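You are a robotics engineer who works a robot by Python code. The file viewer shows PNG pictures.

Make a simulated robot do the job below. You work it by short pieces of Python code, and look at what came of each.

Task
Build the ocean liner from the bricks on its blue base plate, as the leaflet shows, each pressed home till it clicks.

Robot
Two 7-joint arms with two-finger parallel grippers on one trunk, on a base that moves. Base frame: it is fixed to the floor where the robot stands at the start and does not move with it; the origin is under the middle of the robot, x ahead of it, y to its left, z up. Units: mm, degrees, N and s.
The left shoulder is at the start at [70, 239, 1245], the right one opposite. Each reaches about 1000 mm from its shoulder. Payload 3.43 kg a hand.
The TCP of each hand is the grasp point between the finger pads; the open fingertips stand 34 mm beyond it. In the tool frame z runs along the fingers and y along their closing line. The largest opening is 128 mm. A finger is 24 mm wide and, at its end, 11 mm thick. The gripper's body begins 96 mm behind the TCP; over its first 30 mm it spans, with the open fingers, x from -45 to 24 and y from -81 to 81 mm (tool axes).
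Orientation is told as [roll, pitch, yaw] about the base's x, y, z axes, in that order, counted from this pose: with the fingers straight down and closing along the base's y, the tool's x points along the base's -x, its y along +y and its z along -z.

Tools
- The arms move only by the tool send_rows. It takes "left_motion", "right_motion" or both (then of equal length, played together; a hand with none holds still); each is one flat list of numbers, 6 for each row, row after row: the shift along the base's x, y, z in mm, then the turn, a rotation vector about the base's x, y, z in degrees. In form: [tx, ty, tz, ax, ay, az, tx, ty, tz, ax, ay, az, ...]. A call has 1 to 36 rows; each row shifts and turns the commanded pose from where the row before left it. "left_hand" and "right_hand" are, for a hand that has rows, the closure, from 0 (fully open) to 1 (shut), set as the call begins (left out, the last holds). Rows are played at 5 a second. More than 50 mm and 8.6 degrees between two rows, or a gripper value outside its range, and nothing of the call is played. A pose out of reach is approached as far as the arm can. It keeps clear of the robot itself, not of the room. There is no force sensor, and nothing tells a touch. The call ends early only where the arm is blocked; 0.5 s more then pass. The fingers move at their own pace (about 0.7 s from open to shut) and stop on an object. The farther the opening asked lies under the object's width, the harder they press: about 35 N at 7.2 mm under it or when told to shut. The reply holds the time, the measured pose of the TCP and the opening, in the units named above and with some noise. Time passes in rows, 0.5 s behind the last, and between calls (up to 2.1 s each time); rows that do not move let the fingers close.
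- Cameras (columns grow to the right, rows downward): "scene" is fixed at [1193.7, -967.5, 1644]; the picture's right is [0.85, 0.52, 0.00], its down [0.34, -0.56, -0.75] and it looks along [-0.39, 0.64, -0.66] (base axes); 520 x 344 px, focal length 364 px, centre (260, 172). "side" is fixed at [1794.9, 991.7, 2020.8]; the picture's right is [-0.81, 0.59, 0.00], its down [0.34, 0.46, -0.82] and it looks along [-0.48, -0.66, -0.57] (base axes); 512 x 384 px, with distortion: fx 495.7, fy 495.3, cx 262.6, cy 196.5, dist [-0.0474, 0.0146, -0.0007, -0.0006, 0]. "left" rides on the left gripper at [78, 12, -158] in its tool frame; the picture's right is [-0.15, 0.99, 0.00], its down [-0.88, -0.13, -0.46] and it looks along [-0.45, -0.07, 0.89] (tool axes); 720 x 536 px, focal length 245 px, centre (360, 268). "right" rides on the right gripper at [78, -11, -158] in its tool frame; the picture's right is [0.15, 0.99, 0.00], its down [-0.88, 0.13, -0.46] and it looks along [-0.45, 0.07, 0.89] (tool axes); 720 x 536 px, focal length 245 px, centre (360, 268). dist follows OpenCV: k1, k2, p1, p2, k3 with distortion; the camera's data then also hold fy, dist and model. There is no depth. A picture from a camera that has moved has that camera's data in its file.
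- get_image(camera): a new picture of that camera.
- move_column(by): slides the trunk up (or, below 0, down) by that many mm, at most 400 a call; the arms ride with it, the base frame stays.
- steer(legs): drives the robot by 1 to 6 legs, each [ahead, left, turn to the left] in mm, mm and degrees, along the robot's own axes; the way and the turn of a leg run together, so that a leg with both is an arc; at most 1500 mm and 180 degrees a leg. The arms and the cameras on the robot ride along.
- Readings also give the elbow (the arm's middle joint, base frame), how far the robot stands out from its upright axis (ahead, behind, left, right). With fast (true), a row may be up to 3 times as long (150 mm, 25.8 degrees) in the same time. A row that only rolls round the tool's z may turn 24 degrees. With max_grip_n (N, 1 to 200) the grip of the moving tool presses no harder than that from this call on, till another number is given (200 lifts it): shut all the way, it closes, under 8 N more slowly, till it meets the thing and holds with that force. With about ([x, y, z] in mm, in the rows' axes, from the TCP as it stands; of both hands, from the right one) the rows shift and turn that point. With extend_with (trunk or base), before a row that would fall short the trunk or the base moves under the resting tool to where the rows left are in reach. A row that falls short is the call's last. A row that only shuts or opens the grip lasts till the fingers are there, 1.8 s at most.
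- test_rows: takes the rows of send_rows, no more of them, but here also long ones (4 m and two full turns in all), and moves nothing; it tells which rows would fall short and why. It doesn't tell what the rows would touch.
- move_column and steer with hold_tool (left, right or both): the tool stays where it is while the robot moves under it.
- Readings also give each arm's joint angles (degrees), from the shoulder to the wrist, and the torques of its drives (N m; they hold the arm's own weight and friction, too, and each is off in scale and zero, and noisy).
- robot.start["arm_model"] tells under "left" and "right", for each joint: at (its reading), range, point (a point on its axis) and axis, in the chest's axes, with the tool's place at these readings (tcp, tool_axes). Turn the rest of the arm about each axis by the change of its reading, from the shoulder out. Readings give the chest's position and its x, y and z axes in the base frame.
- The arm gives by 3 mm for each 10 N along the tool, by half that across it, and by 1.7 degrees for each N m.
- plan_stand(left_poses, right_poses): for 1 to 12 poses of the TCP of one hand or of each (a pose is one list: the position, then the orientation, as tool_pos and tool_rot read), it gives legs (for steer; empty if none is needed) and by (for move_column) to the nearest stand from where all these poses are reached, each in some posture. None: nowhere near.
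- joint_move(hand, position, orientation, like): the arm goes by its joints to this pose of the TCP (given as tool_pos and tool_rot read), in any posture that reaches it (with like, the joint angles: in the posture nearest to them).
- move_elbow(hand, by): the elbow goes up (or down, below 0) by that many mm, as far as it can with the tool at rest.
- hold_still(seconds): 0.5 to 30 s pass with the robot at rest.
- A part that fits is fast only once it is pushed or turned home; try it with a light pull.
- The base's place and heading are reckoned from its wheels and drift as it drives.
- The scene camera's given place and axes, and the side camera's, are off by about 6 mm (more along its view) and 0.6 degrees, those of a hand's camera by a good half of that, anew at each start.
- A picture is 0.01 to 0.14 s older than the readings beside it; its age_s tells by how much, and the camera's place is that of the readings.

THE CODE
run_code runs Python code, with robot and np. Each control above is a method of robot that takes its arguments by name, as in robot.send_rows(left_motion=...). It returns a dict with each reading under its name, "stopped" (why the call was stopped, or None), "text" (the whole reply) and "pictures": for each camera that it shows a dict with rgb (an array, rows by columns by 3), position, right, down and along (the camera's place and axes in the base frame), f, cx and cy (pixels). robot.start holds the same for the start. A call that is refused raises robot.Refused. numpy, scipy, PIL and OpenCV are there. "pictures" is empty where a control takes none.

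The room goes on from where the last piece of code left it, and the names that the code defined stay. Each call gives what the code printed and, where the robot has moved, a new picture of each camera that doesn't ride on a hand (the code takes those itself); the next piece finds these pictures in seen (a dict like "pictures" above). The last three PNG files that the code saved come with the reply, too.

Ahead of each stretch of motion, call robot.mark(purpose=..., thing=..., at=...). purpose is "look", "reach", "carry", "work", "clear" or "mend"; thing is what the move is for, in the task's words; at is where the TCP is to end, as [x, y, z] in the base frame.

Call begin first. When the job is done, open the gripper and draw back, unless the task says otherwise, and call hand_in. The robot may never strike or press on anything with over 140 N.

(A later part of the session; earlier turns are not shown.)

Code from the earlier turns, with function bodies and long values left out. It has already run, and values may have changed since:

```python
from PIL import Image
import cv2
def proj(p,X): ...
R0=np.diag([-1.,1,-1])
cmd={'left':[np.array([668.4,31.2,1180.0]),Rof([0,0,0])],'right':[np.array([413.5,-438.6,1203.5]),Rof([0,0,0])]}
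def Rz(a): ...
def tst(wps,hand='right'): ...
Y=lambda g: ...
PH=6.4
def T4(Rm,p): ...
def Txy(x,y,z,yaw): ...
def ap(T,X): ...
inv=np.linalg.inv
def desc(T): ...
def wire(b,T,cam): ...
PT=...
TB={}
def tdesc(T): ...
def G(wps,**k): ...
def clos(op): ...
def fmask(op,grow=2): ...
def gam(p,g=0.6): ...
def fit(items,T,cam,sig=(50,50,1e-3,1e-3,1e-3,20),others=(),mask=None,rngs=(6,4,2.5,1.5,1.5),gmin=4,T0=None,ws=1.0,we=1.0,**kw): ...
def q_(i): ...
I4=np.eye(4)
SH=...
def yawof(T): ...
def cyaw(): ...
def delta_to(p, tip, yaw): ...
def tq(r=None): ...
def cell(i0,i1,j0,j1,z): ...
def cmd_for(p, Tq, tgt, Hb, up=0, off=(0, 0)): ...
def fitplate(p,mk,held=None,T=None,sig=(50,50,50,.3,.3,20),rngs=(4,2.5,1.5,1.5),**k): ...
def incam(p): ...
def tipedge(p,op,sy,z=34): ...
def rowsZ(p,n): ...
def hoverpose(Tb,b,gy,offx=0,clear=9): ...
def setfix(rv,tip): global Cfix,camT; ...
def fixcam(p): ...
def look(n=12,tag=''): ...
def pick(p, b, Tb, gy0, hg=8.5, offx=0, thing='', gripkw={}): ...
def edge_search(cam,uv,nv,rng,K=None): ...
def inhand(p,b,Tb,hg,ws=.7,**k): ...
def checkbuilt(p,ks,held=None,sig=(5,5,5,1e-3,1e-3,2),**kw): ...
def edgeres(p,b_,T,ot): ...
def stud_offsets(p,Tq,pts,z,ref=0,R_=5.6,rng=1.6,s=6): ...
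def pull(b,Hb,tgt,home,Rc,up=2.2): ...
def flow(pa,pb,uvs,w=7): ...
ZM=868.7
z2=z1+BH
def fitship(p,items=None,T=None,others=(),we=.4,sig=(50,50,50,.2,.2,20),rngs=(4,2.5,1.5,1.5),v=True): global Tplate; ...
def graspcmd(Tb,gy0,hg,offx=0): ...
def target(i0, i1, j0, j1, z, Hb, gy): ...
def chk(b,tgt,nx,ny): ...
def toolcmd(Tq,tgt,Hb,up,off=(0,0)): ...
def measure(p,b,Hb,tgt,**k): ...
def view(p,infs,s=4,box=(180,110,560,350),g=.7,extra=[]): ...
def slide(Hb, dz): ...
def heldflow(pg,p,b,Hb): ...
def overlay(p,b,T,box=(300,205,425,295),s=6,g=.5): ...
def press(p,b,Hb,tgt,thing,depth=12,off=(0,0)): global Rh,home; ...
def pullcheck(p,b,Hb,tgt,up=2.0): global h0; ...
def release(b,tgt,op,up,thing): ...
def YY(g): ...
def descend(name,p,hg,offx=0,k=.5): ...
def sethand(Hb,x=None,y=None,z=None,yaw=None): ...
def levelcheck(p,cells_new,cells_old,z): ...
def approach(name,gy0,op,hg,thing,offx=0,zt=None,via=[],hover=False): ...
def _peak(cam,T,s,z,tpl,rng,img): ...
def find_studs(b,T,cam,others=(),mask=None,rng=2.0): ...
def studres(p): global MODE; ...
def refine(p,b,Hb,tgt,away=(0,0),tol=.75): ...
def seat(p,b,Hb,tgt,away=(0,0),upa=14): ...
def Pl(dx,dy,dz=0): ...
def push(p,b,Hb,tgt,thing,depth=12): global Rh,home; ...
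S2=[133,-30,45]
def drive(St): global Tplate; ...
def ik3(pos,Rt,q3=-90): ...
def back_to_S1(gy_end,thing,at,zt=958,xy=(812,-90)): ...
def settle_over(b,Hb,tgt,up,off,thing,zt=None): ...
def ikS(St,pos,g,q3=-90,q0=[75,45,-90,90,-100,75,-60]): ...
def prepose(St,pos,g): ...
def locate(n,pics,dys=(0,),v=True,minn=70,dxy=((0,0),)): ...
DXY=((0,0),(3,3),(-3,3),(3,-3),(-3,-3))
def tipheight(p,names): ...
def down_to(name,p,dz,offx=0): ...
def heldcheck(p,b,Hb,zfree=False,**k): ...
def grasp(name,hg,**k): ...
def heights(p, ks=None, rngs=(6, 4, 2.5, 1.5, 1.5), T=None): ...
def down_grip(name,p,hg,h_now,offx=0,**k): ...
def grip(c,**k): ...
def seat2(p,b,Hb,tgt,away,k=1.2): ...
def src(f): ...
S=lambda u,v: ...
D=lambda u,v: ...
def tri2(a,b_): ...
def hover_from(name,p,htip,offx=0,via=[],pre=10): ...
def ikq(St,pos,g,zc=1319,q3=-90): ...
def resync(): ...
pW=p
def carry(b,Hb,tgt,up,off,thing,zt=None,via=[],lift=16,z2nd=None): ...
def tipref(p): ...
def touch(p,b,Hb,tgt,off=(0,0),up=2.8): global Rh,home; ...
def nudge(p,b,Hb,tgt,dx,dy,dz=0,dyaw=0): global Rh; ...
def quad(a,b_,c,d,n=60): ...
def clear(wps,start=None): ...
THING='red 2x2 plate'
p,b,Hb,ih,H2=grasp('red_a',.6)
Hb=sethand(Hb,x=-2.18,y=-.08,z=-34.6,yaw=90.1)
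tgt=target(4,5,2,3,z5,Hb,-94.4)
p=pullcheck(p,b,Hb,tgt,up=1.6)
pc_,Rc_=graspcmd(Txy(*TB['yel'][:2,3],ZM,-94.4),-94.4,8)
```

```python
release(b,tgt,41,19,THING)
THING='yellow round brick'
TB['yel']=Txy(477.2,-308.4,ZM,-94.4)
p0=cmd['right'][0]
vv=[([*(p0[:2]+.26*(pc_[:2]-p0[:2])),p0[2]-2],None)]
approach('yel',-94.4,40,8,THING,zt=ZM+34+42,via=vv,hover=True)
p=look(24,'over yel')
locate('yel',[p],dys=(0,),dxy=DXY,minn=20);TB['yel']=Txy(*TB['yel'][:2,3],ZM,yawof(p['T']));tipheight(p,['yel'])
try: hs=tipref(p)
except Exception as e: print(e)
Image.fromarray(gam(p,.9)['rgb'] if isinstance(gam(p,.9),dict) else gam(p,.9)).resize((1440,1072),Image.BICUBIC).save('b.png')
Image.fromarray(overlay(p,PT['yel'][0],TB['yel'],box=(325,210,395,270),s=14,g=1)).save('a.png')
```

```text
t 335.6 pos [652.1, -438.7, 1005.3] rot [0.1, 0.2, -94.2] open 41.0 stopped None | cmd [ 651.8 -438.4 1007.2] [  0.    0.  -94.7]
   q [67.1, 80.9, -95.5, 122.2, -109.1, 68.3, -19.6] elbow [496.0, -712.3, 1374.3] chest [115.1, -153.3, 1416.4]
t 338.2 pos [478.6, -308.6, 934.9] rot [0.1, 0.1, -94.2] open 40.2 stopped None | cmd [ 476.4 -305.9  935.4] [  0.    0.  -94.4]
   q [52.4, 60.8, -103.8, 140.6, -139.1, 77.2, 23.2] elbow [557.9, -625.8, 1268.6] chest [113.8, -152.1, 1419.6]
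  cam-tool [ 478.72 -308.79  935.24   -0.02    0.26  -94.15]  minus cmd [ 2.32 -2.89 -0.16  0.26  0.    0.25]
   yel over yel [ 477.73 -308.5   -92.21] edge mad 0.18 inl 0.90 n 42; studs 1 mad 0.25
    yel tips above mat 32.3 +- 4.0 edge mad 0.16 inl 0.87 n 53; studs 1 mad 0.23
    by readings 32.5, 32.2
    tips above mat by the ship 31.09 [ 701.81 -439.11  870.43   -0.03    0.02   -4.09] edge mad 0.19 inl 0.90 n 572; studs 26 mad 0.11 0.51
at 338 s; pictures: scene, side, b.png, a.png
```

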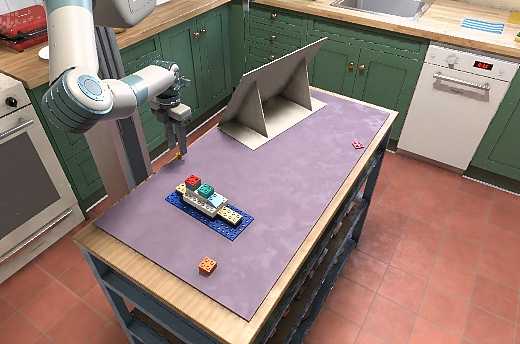

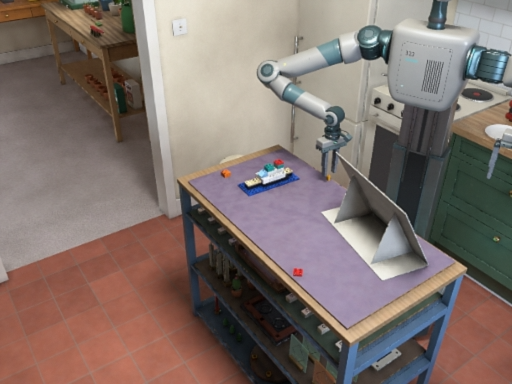

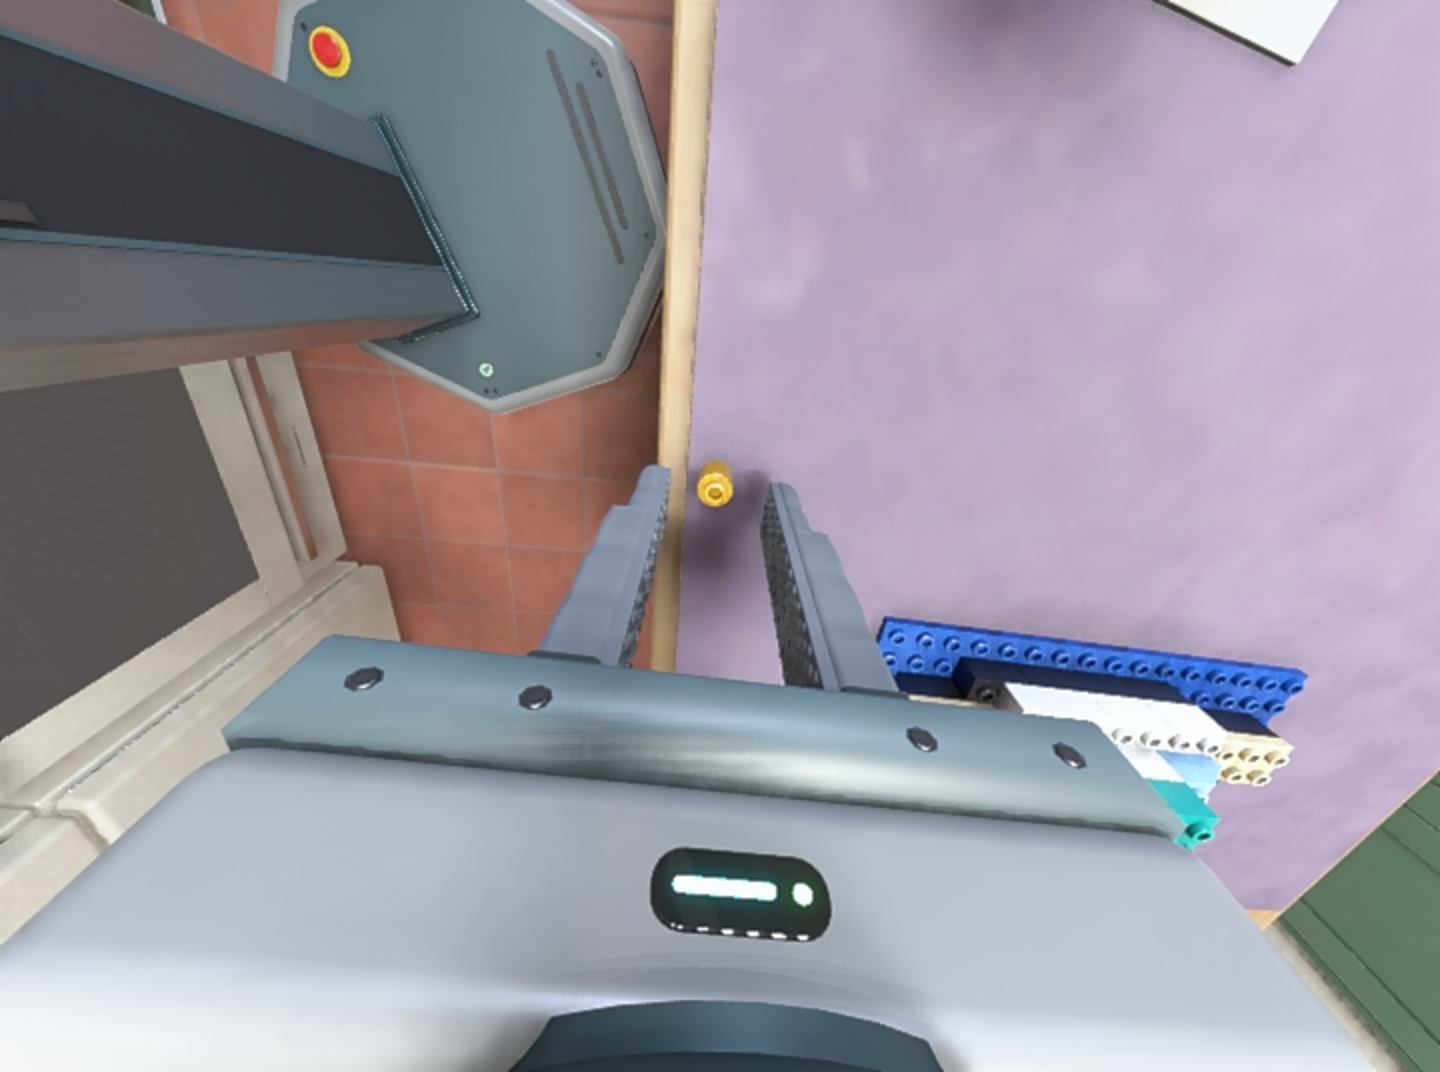

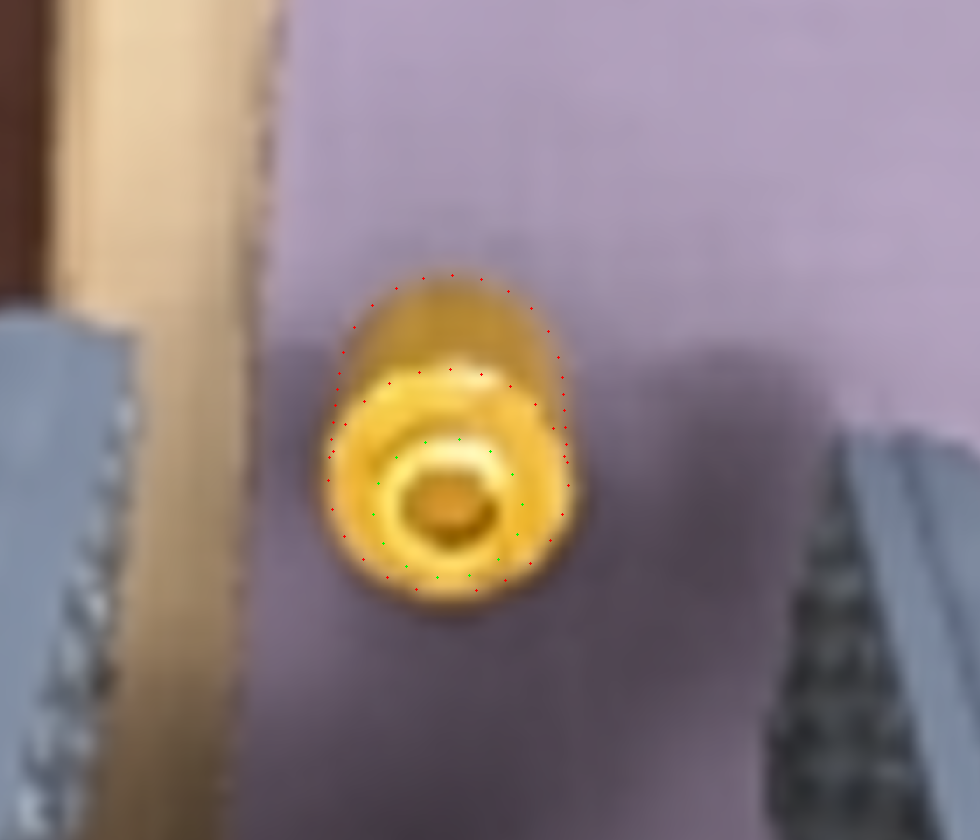

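```python
p=down_to('yel',p,24.0)
locate('yel',[p],dys=(0,),minn=20);TB['yel']=Txy(*TB['yel'][:2,3],ZM,yawof(p['T']))
print('in tool',desc(T4(R0,[0,0,0])@inv(p['T'])@TB['yel']));tipheight(p,['yel']);hs=tipref(p)
Image.fromarray(overlay(p,PT['yel'][0],TB['yel'],box=(315,210,405,280),s=11,g=1)).save('a.png')
```

```text
t 339.3 pos [476.7, -306.3, 910.6] rot [0.1, 0.1, -94.2] open 40.2 stopped None | cmd [ 475.4 -305.8  911.4] [  0.    0.  -94.4]
   q [50.5, 59.8, -104.2, 138.5, -141.0, 76.1, 23.2] elbow [559.8, -620.6, 1256.3] chest [113.8, -153.4, 1413.0]
  cam-tool [ 477.01 -307.06  911.72    0.03    0.14  -94.25]  minus cmd [ 1.6  -1.29  0.32  0.14 -0.04  0.15]
   yel down yel [ 477.37 -307.57  -95.56] edge mad 0.07 inl 0.89 n 46; studs 1 mad 0.21
in tool [  0.59   0.37 -43.02  -0.03  -0.14   0.  ]
    yel tips above mat 10.4 +- 4.8 edge mad 0.20 inl 0.81 n 57; studs 1 mad 0.09
    by readings 9.0, 7.9
    tips above mat by the ship 8.37 [ 701.13 -438.66  870.11   -0.16   -0.03   -4.19] edge mad 0.25 inl 0.78 n 493; studs 23 mad 0.13 0.44
at 339 s; pictures: scene, side, a.png
```

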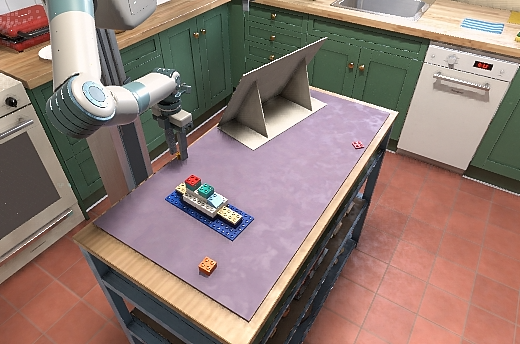

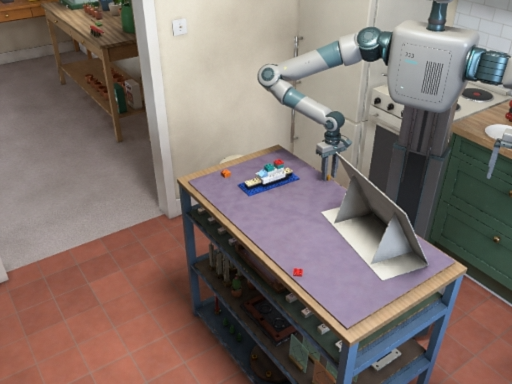

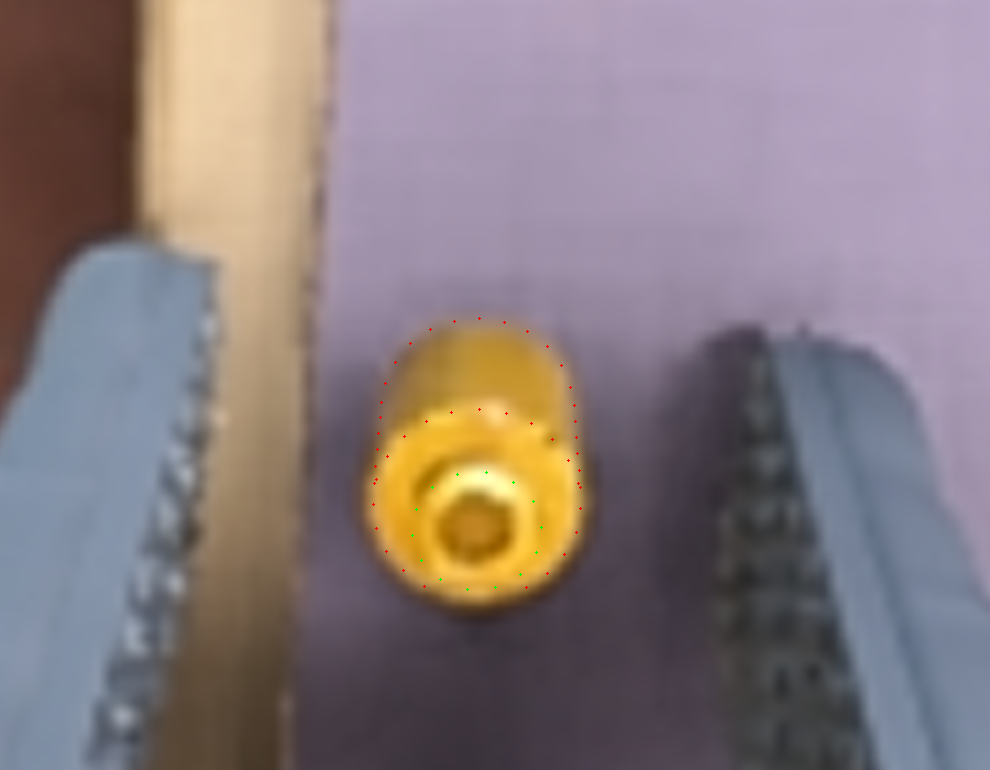

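```python
b=PT['yel'][0];r=grip(1.0);p=look(24,'grip yel');pY=p
Hb=T4(R0,[0,0,0])@Txy(.35,-.1,-42.2,0)
def held_round(p,Hb,zs=1e-3,tilt=1e-3):
    Th,ih=fit([(b,I4)],p['T']@Hb,p,mask=fmask(p['r']['right_opening'],0),ws=1,rngs=(2,1.5,1.5),sig=(5,5,zs,tilt,tilt,1e-3))
    print('  held',desc(T4(R0,[0,0,0])@inv(p['T'])@Th),q_(ih),ih['sd'].round(2));return inv(p['T'])@Th
H3=held_round(p,Hb);held_round(p,Hb,tilt=5);hs=tipref(p)
Image.fromarray(overlay(p,b,p['T']@H3,box=(315,210,405,280),s=11,g=1)).save('a.png')
```

```text
t 340.2 pos [476.5, -306.2, 910.2] rot [-0.1, 0.0, -94.2] open 14.6 stopped None | cmd [ 475.4 -305.8  911.4] [  0.    0.  -94.4]
   q [50.5, 59.7, -104.2, 138.4, -141.0, 76.1, 23.2] elbow [560.6, -616.0, 1252.4] chest [113.7, -153.4, 1413.0]
  cam-tool [ 476.91 -306.88  911.28   -0.      0.09  -94.24]  minus cmd [ 1.49 -1.12 -0.12  0.09 -0.    0.15]
  held [  0.35  -0.1  -42.2   -0.     0.     0.  ] edge mad nan inl nan n 0; studs 0 mad 0.00 [5. 5. 0. 0. 0. 0.]
  held [  0.35  -0.1  -42.2   -0.     0.     0.  ] edge mad nan inl nan n 0; studs 0 mad 0.00 [5. 5. 0. 5. 5. 0.]
    tips above mat by the ship 7.46 [ 701.14 -438.6   870.56   -0.14   -0.04   -4.17] edge mad 0.19 inl 0.74 n 488; studs 19 mad 0.13 0.49
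at 340 s; pictures: scene, side, a.png
```

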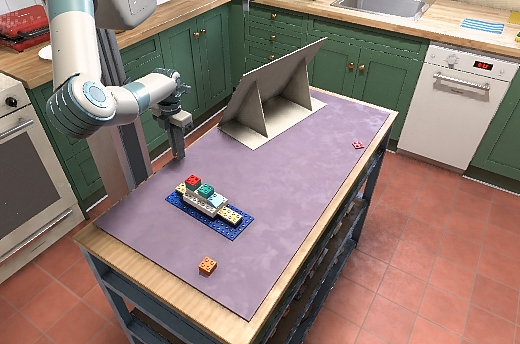

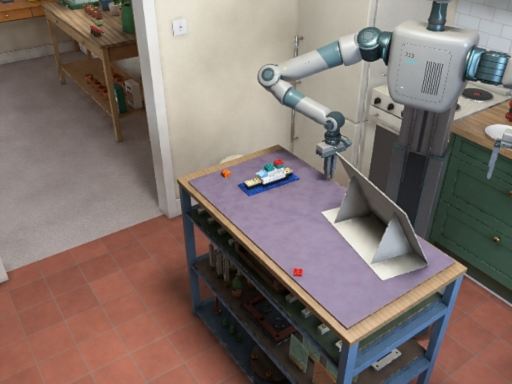

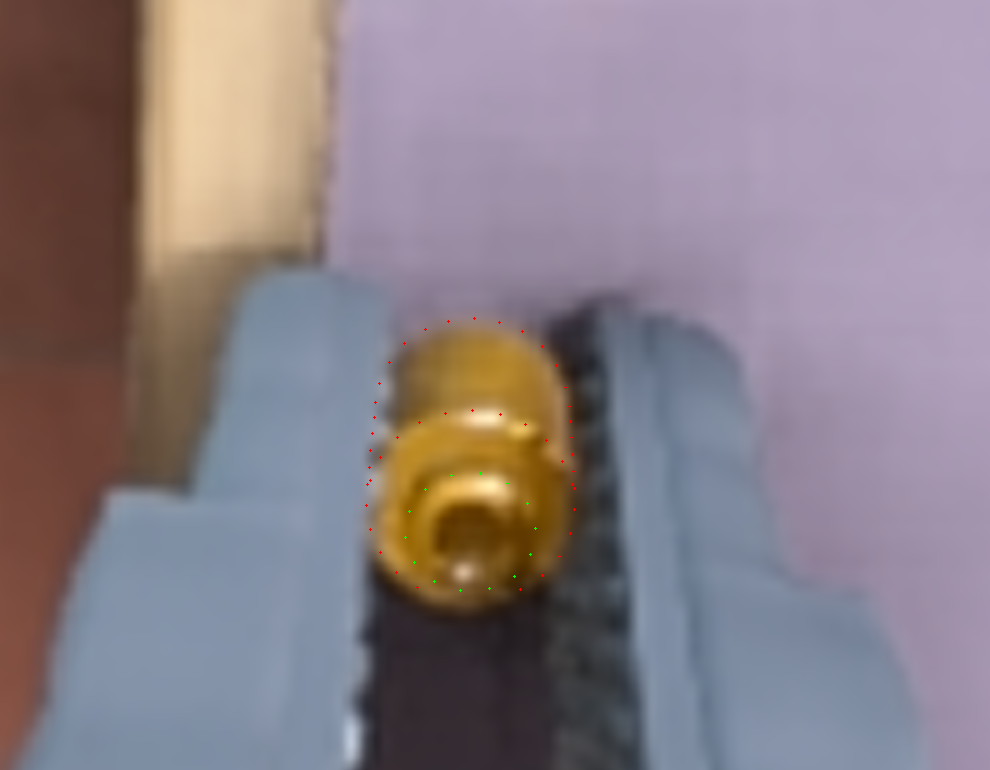

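```python
def held_round(p,Hb,zs=1e-3,tilt=1e-3,**k):
    mk=np.ones(p['rgb'].shape[:2],np.uint8)
    V=np.array([[x,y,z] for x in(-16,16) for y in(-5.6,5.6) for z in(0,24)],float)
    cv2.fillConvexPoly(mk,cv2.convexHull(proj(p,ap(p['T']@Hb,V)).round().astype(np.int32)),0)
    Th,ih=fit([(b,I4)],p['T']@Hb,p,mask=mk>0,ws=1,rngs=(2,1.5,1.5),sig=(5,.05,zs,1e-3,tilt,1e-3),**k)
    print('  held',desc(T4(R0,[0,0,0])@inv(p['T'])@Th),q_(ih),ih['sd'].round(2));return inv(p['T'])@Th
Hb=T4(R0,[0,0,0])@Txy(.7,-.1,-41.9,0)
H3=held_round(p,Hb);held_round(p,Hb,tilt=5)
Hb=sethand(H3,y=-.1,yaw=0)
Image.fromarray(overlay(p,b,p['T']@Hb,box=(315,210,405,280),s=11,g=1)).save('b.png')
tgt=target(13,13,2,2,z2+PH,Hb,-94.2);print(desc(tgt))
# go round the funnels on the left side, low, then in over the bow
p0=cmd['right'][0];vv=[(np.array([640,-345,966.]),None),(np.array([765,-385,966.]),None)]
clear([(p0+[0,0,18],None),(p0+[8,-2,40],None)]+vv)
p=carry(b,Hb,tgt,SH+4,(0,0),THING,zt=ZM+z2+PH+17+41.9,via=vv,z2nd=p0[2]+38)
fitship(p,others=[(b,p['T']@Hb)],rngs=(8,6,4,2));measure(p,b,Hb,tgt)
H4=held_round(p,Hb)
view(p,[p['iq']],s=3,box=(100,100,500,350),g=1.1,extra=[wire(b,p['T']@H4,p)])
Image.fromarray(overlay(p,b,p['T']@Hb,box=(315,210,405,280),s=11,g=1)).save('c.png')
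```

```text
held [  0.19  -0.1  -41.9   -0.    -0.     0.  ] edge mad 0.29 inl 0.84 n 25; studs 1 mad 0.19 [0.2  0.05 0.   0.   0.   0.  ]
  held [  0.71  -0.1  -41.9    0.    -1.6    0.  ] edge mad 0.10 inl 0.96 n 25; studs 1 mad 0.04 [0.37 0.05 0.   0.   1.11 0.  ]
[ 88.   -8.   31.3   0.    0.  -90. ]
{'slab': (163, [483.0, -308.0, 951.0]), 'cam': (91, [585.0, -332.0, 961.0]), 'wrist': (148, [539.0, -321.0, 957.0]), 'fingers': (178, [475.0, -306.0, 920.0])}
t 343.7 pos [790.7, -453.2, 952.3] rot [0.0, 0.3, -94.2] open 14.6 stopped None | cmd [ 788.  -451.9  952.2] [  0.    0.  -94.1]
   q [67.7, 69.1, -95.1, 92.5, -99.8, 64.1, -38.8] elbow [557.0, -655.4, 1340.2] chest [113.4, -153.9, 1410.6]
  cam-tool [ 790.46 -454.95  951.44    0.12    0.43  -94.14]  minus cmd [ 2.43 -3.06 -0.76  0.42 -0.15 -0.05]
  ship [ 700.19 -440.84  869.19    0.07   -0.14   -4.11] edge mad 0.31 inl 0.71 n 1101; studs 56 mad 0.30
  ship [ 700.19 -440.84  869.19    0.07   -0.14   -4.1 ] edge mad 0.30 inl 0.71 n 1097; studs 56 mad 0.30
  PART-TARGET (plate axes) [ 3.14  0.57  8.84  0.36  0.01 -0.04]  z if seated 8.53  tq [17.44, 7.69, 9.87, 0.89, -0.03, -0.02, 0.0]
  held [  0.6  -0.1 -41.9   0.   -0.    0. ] edge mad 0.26 inl 0.75 n 28; studs 1 mad 0.36 [0.24 0.05 0.   0.   0.   0.  ]
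at 344 s; pictures: scene, side, b.png, a.png, c.png
```

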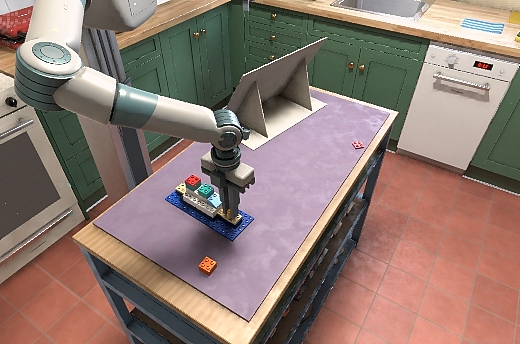

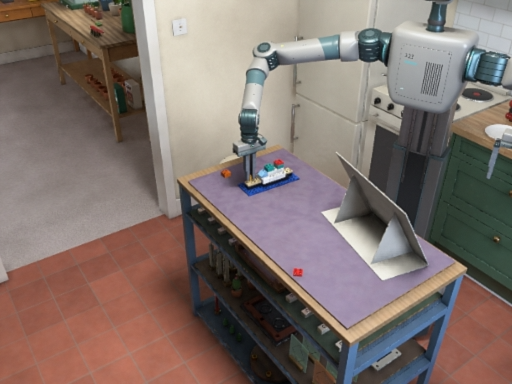

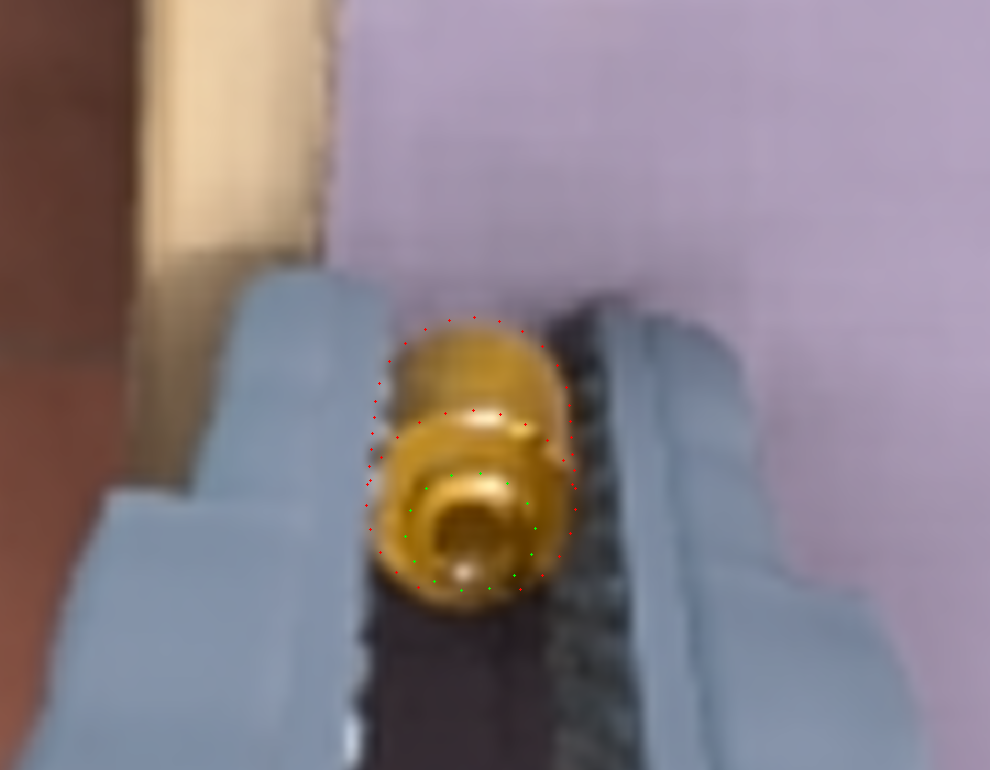

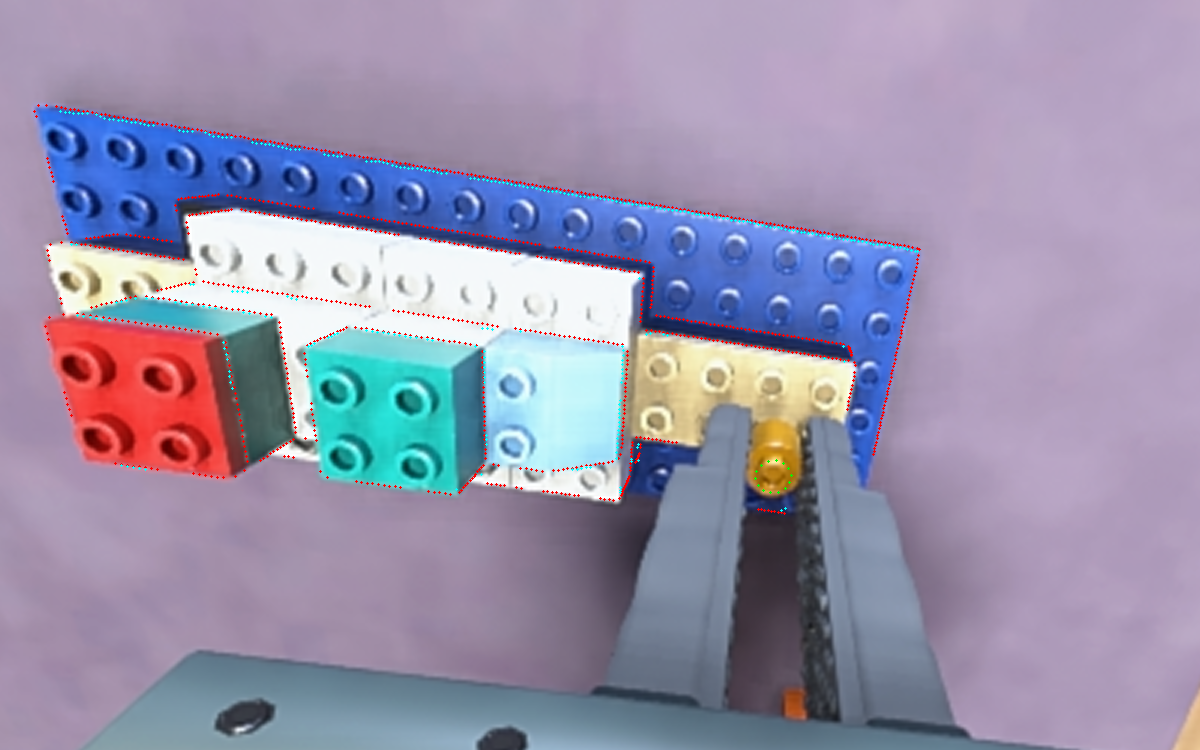

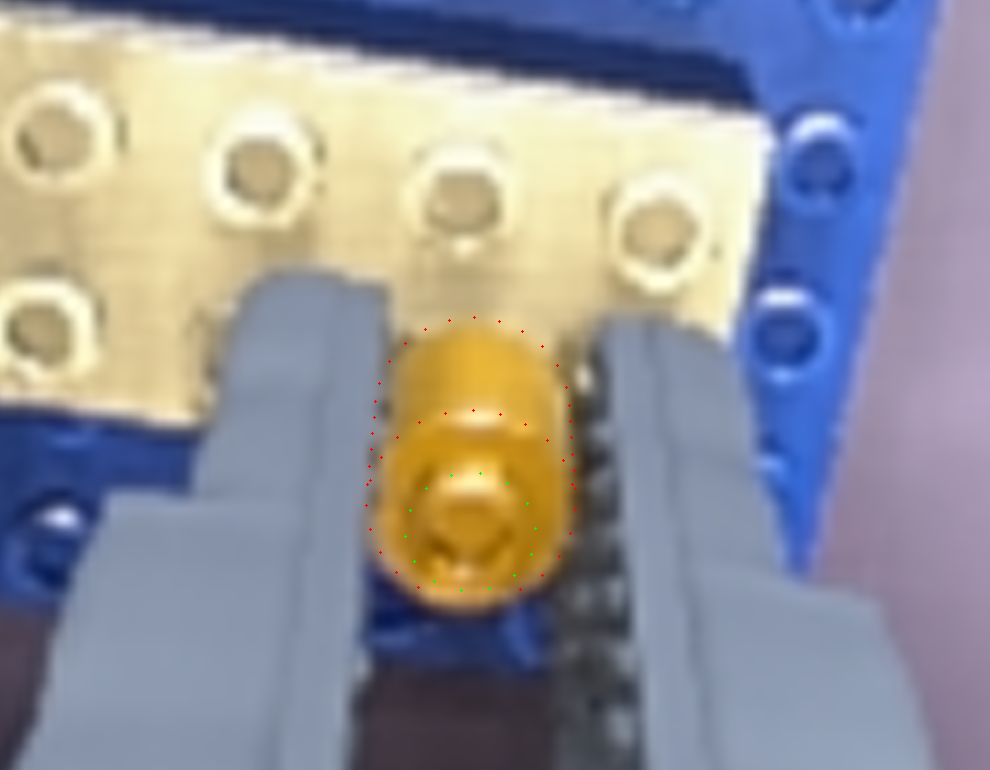

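```python
Hb=sethand(Hb,x=.4,y=-.1,z=-41.9,yaw=0);measure(p,b,Hb,tgt)
p=seat2(p,b,Hb,tgt,(0.1,-0.1),k=1)
```

```text
ship [ 700.19 -440.84  869.19    0.07   -0.14   -4.1 ] edge mad 0.30 inl 0.71 n 1097; studs 56 mad 0.30
  PART-TARGET (plate axes) [ 3.14  0.36  8.84  0.36  0.01 -0.04]  z if seated 9.02  tq [17.44, 7.69, 9.87, 0.89, -0.03, -0.02, 0.0]
t 345.5 pos [786.5, -454.2, 947.6] rot [0.1, 0.3, -93.7] open 14.6 stopped None | cmd [ 785.  -452.1  949.3] [  0.   0. -94.]
   q [67.3, 69.2, -95.2, 93.2, -100.3, 63.8, -38.7] elbow [554.7, -658.2, 1339.2] chest [113.4, -154.0, 1410.6]
  cam-tool [ 786.44 -453.52  947.6     0.13    0.39  -93.57]  minus cmd [ 1.46 -1.4  -1.75  0.38 -0.15  0.48]
  ship [ 700.82 -439.89  868.32    0.07   -0.16   -4.05] edge mad 0.31 inl 0.74 n 1070; studs 57 mad 0.25
  PART-TARGET (plate axes) [-1.53  0.38  5.85  0.32  0.04  0.48]  z if seated 4.43  tq [17.77, 7.78, 9.87, 0.85, 0.09, 0.07, 0.06]
at 346 s; pictures: scene, side
```

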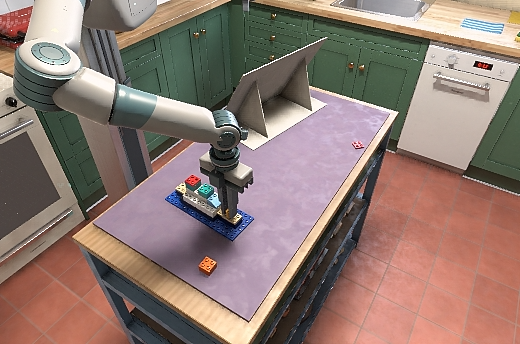

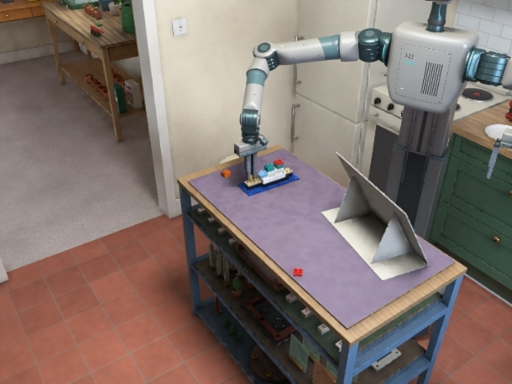

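```python
tgt=T4(Rz(p['err'][5])@tgt[:3,:3],tgt[:3,3])   # round: its turn does not matter
p=touch(p,b,Hb,tgt,off=(-0.35,-0.15),up=3.0)
```

```text
t 346.8 pos [788.1, -453.0, 947.7] rot [0.1, 0.3, -93.7] open 14.6 stopped None | cmd [ 786.1 -452.7  946.5] [  0.   0. -94.]
   q [67.2, 68.9, -95.2, 92.7, -100.2, 63.7, -38.9] elbow [557.0, -655.3, 1337.1] chest [112.9, -153.7, 1410.7]
  cam-tool [ 788.76 -453.13  947.26    0.15    0.42  -93.68]  minus cmd [ 2.62 -0.41  0.76  0.41 -0.18  0.37]
  ship [ 701.72 -439.98  869.17    0.1    -0.15   -4.14] edge mad 0.30 inl 0.72 n 1076; studs 54 mad 0.27
  PART-TARGET (plate axes) [-0.13  1.13  4.67  0.32  0.   -0.03]  z if seated 1.98  tq [16.64, 7.69, 8.94, -0.09, 0.07, 0.02, -0.04]
at 347 s; pictures: scene, side
```

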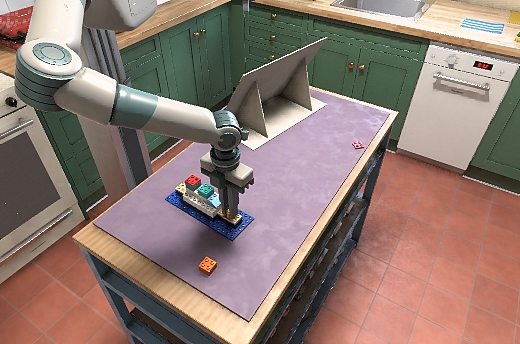

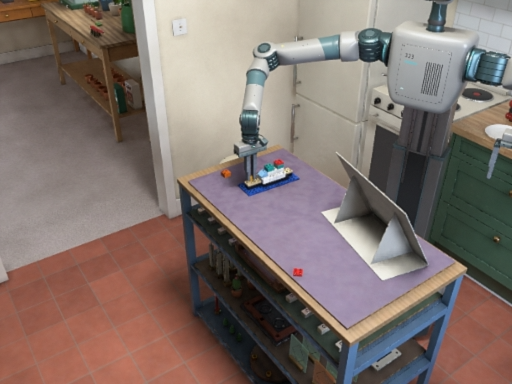

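```python
p=nudge(p,b,Hb,tgt,.1,-1.25,.4)
H4=held_round(p,Hb);held_round(p,Hb,tilt=5)
Image.fromarray(overlay(p,b,p['T']@Hb,box=(315,210,405,280),s=11,g=1)).save('c.png')
```

```text
t 347.7 pos [788.2, -454.9, 946.4] rot [0.1, 0.3, -93.7] open 14.6 stopped None | cmd [ 786.1 -454.   946.9] [  0.   0. -94.]
   q [67.1, 69.1, -95.2, 92.7, -100.2, 63.6, -39.1] elbow [559.0, -655.0, 1336.2] chest [113.4, -153.9, 1410.6]
  cam-tool [ 788.5  -455.82  946.4     0.03    0.53  -93.64]  minus cmd [ 2.36 -1.84 -0.51  0.52 -0.06  0.41]
  ship [ 701.29 -441.5   869.22    0.13   -0.12   -4.21] edge mad 0.28 inl 0.74 n 1082; studs 57 mad 0.27
  PART-TARGET (plate axes) [0.02 0.18 3.8  0.39 0.1  0.09]  z if seated 3.38  tq [16.93, 8.87, 9.84, 0.61, -0.04, 0.0, 0.0]
  held [  0.64  -0.1  -41.9    0.    -0.     0.  ] edge mad 0.21 inl 0.78 n 27; studs 0 mad 0.00 [0.27 0.05 0.   0.   0.   0.  ]
  held [  0.79  -0.1  -41.9    0.    -1.43   0.  ] edge mad 0.16 inl 0.85 n 27; studs 0 mad 0.00 [0.39 0.05 0.   0.   1.53 0.  ]
at 348 s; pictures: scene, side, c.png
```

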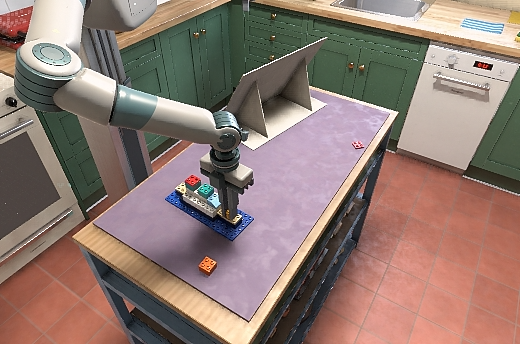

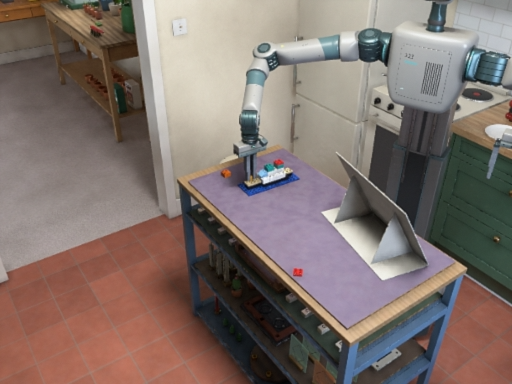

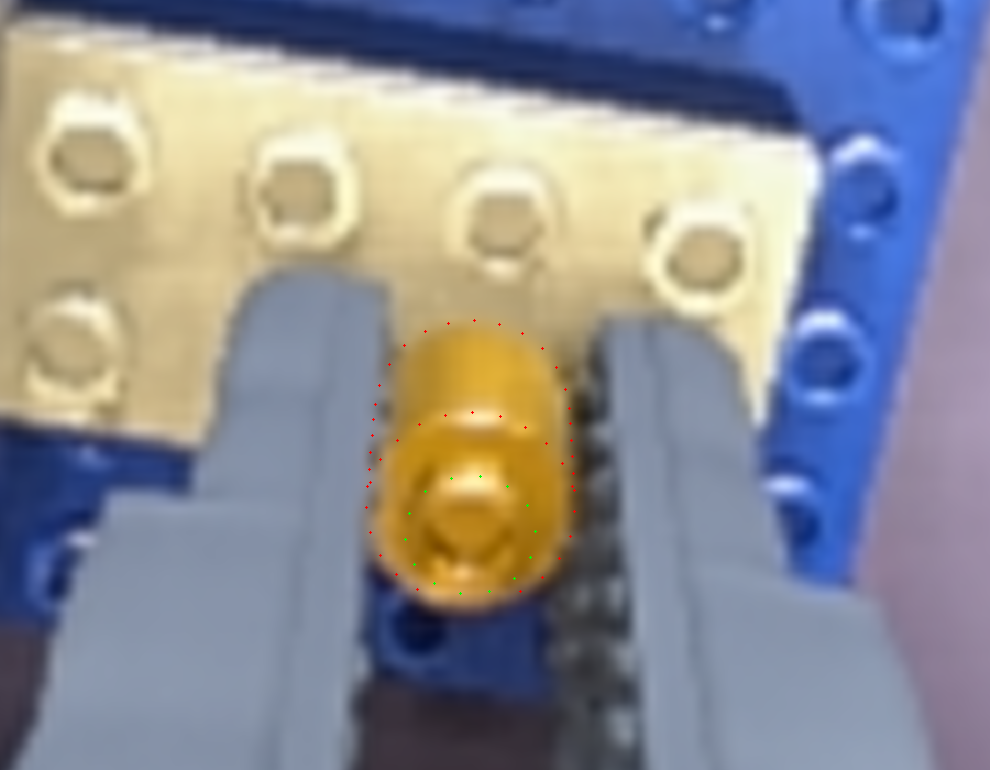

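```python
p=push(p,b,Hb,tgt,THING,depth=7.5)
H4=held_round(p,Hb)
Image.fromarray(overlay(p,b,p['Tq']@tgt,box=(315,210,405,280),s=11,g=1)).save('c.png')
```

```text
t 349.0 pos [787.4, -455.2, 943.4] rot [0.2, 0.3, -93.8] open 14.6 stopped None | cmd [ 786.1 -454.   936. ] [  0.   0. -94.]
   q [66.6, 68.7, -95.1, 92.0, -100.3, 63.1, -39.2] elbow [557.9, -654.4, 1336.2] chest [112.2, -151.5, 1411.5]
  cam-tool [ 787.62 -456.03  942.76    0.22    0.43  -93.79]  minus cmd [ 1.48 -2.05  6.76  0.42 -0.25  0.26]
  ship [ 700.54 -441.68  868.91    0.12   -0.13   -4.3 ] edge mad 0.29 inl 0.71 n 1075; studs 54 mad 0.26
  PART-TARGET (plate axes) [ 0.05  0.2   0.46  0.32 -0.09  0.03]  z if seated 0.01  tq [11.38, 7.1, 4.68, -0.22, -0.09, -0.21, 0.01]
  held [  0.6  -0.1 -41.9   0.   -0.    0. ] edge mad 0.20 inl 0.81 n 27; studs 0 mad 0.00 [0.27 0.05 0.   0.   0.   0.  ]
at 349 s; pictures: scene, side, c.png
```

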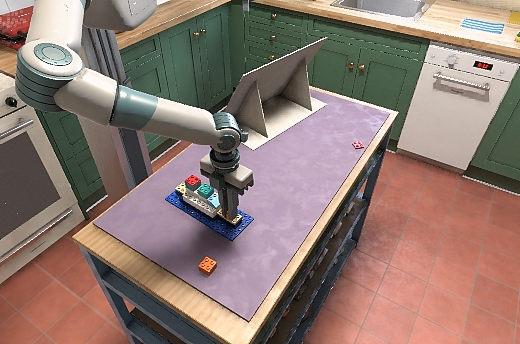

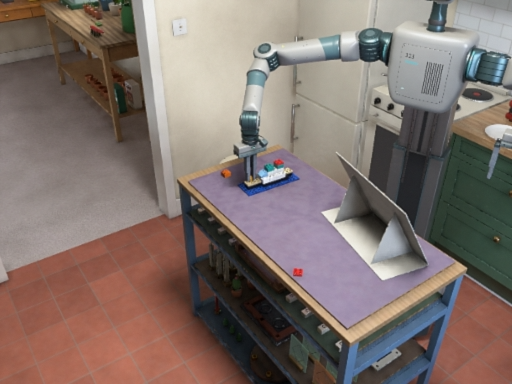

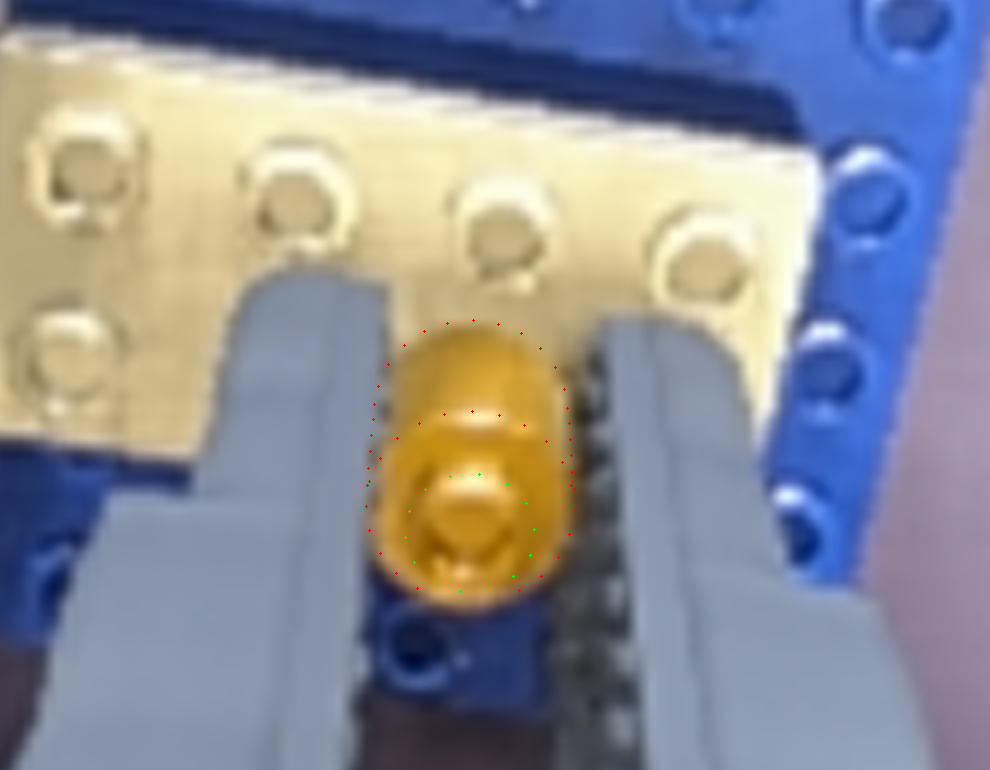

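```python
p=pullcheck(p,b,Hb,tgt,up=1.2)
print(ikq(S2,[962.5,71,904],-133.2,1412)[:3],ikq([120,-80,35],[962.5,71,904],-133.2,1412)[:3],ikq([126,-60,39],[962.5,71,904],-133.2,1412)[:3])
```

```text
t 350.1 pos [787.2, -455.5, 943.7] rot [0.1, 0.3, -93.7] open 14.6 stopped None | cmd [ 786.1 -454.   943.8] [  0.   0. -94.]
   q [66.7, 68.9, -95.0, 92.4, -100.3, 63.4, -39.1] elbow [559.1, -652.6, 1335.2] chest [114.2, -152.9, 1409.7]
  cam-tool [ 788.11 -456.57  944.88    0.11    0.33  -93.54]  minus cmd [ 1.97 -2.59  1.07  0.32 -0.13  0.51]
  ship [ 701.01 -442.41  870.76    0.03   -0.24   -4.26] edge mad 0.30 inl 0.72 n 1075; studs 55 mad 0.25
  PART-TARGET (plate axes) [0.02 0.21 0.55 0.3  0.14 0.24]  z if seated 0.06  tq [18.95, 8.8, 10.4, 0.68, 0.04, -0.1, -0.05]
([65, 48, -90, 57, -94, 65, 8], np.float64(0.0), [185, 201]) ([69, 15, -90, 14, -89, 69, -13], np.float64(0.0), [135, 133]) ([67, 32, -90, 41, -93, 68, 1], np.float64(0.0), [163, 169])
at 350 s; pictures: scene, side
```

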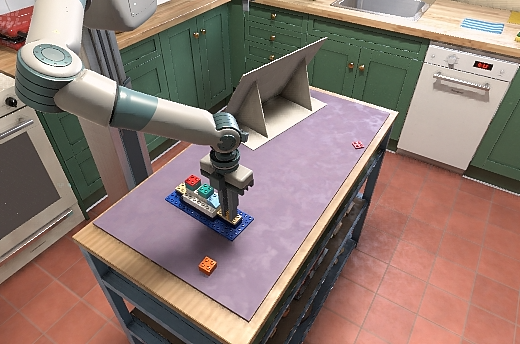

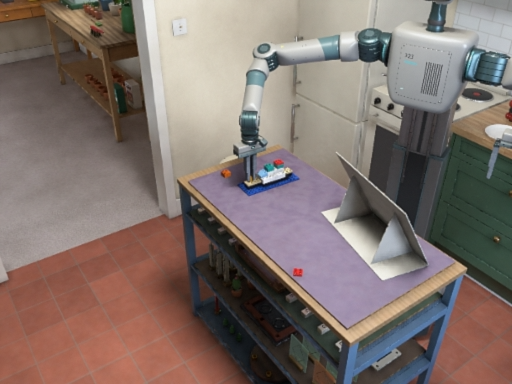

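```python
release(b,tgt,30,25,THING)
THING='second red 2x2 plate'
TB['red_b']=Txy(962.8,71.3,ZM,46.8)
robot.mark(purpose='reach',thing=THING,at=[963.,71.,903.])
pp_,Rp_=prepose(S2,[962,72,ZM+34+30],-133.2);p0=cmd['right'][0];g1=yawof(T4(Rp_,[0,0,0]));print(pp_,g1)
G([([*(p0[:2]+.48*(pp_[:2]-p0[:2])),p0[2]-1],Y(-94+.48*(g1+94))),(pp_,Rp_)],astep=8.4,grip=clos(52))
pK=look(24,'side view');
r=drive(S2);resync()
p=look(24,'over red_b')
locate('red_b',[p],dys=(0,-3,3),dxy=DXY,minn=30);tipheight(p,['red_b'])
Image.fromarray(overlay(p,PT['red_b'][0],TB['red_b'],box=(295,185,425,290),s=8,g=.8)).save('a.png')
Image.fromarray(gam(pK,.9)['rgb'] if isinstance(gam(pK,.9),dict) else gam(pK,.9)).resize((1440,1072),Image.BICUBIC).save('b.png')
```

```text
t 351.7 pos [786.7, -454.7, 967.1] rot [0.1, 0.2, -93.7] open 30.6 stopped None | cmd [ 786.1 -454.   968.8] [  0.   0. -94.]
   q [70.2, 70.2, -96.4, 94.6, -99.4, 65.4, -38.6] elbow [553.9, -659.7, 1349.1] chest [113.9, -152.8, 1409.9]
[ 902.23 -404.58  932.7 ] -157.49999999999997
t 353.9 pos [902.5, -406.0, 932.1] rot [0.0, 0.2, -157.3] open 52.5 stopped None | cmd [ 902.2 -404.6  932.7] [   0.     0.  -157.5]
   q [67.8, 52.1, -90.9, 64.2, -94.7, 67.2, 11.4] elbow [625.1, -557.0, 1302.1] chest [114.7, -152.6, 1411.6]
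  cam-tool [ 904.55 -407.44  932.14    0.11    0.36 -157.19]  minus cmd [ 2.32 -2.85 -0.56  0.04 -0.37  0.31]
base [136.6, -25.5, 45.2] None
t 356.4 pos [964.7, 71.4, 930.1] rot [-0.1, 0.4, -133.0] open 52.5 stopped None | cmd [965.1  79.4 932.7] [   0.    0. -133.]
   q [67.7, 52.3, -90.8, 64.4, -94.7, 66.9, 11.5] elbow [767.9, -180.4, 1300.5] chest [140.7, -24.7, 1410.6]
  cam-tool [ 965.77   71.33  931.65   -0.19    0.53 -132.9 ]  minus cmd [ 1.87 -2.57  0.55  0.52 -0.22  0.1 ]
   red_b over red_b [961.99  76.1   46.76] edge mad 0.14 inl 0.97 n 92; studs 4 mad 0.62
    red_b tips above mat 29.8 +- 1.2 edge mad 0.13 inl 0.91 n 104; studs 4 mad 0.55
    by readings 28.9, 27.4
at 356 s; pictures: scene, side, a.png, b.png
```

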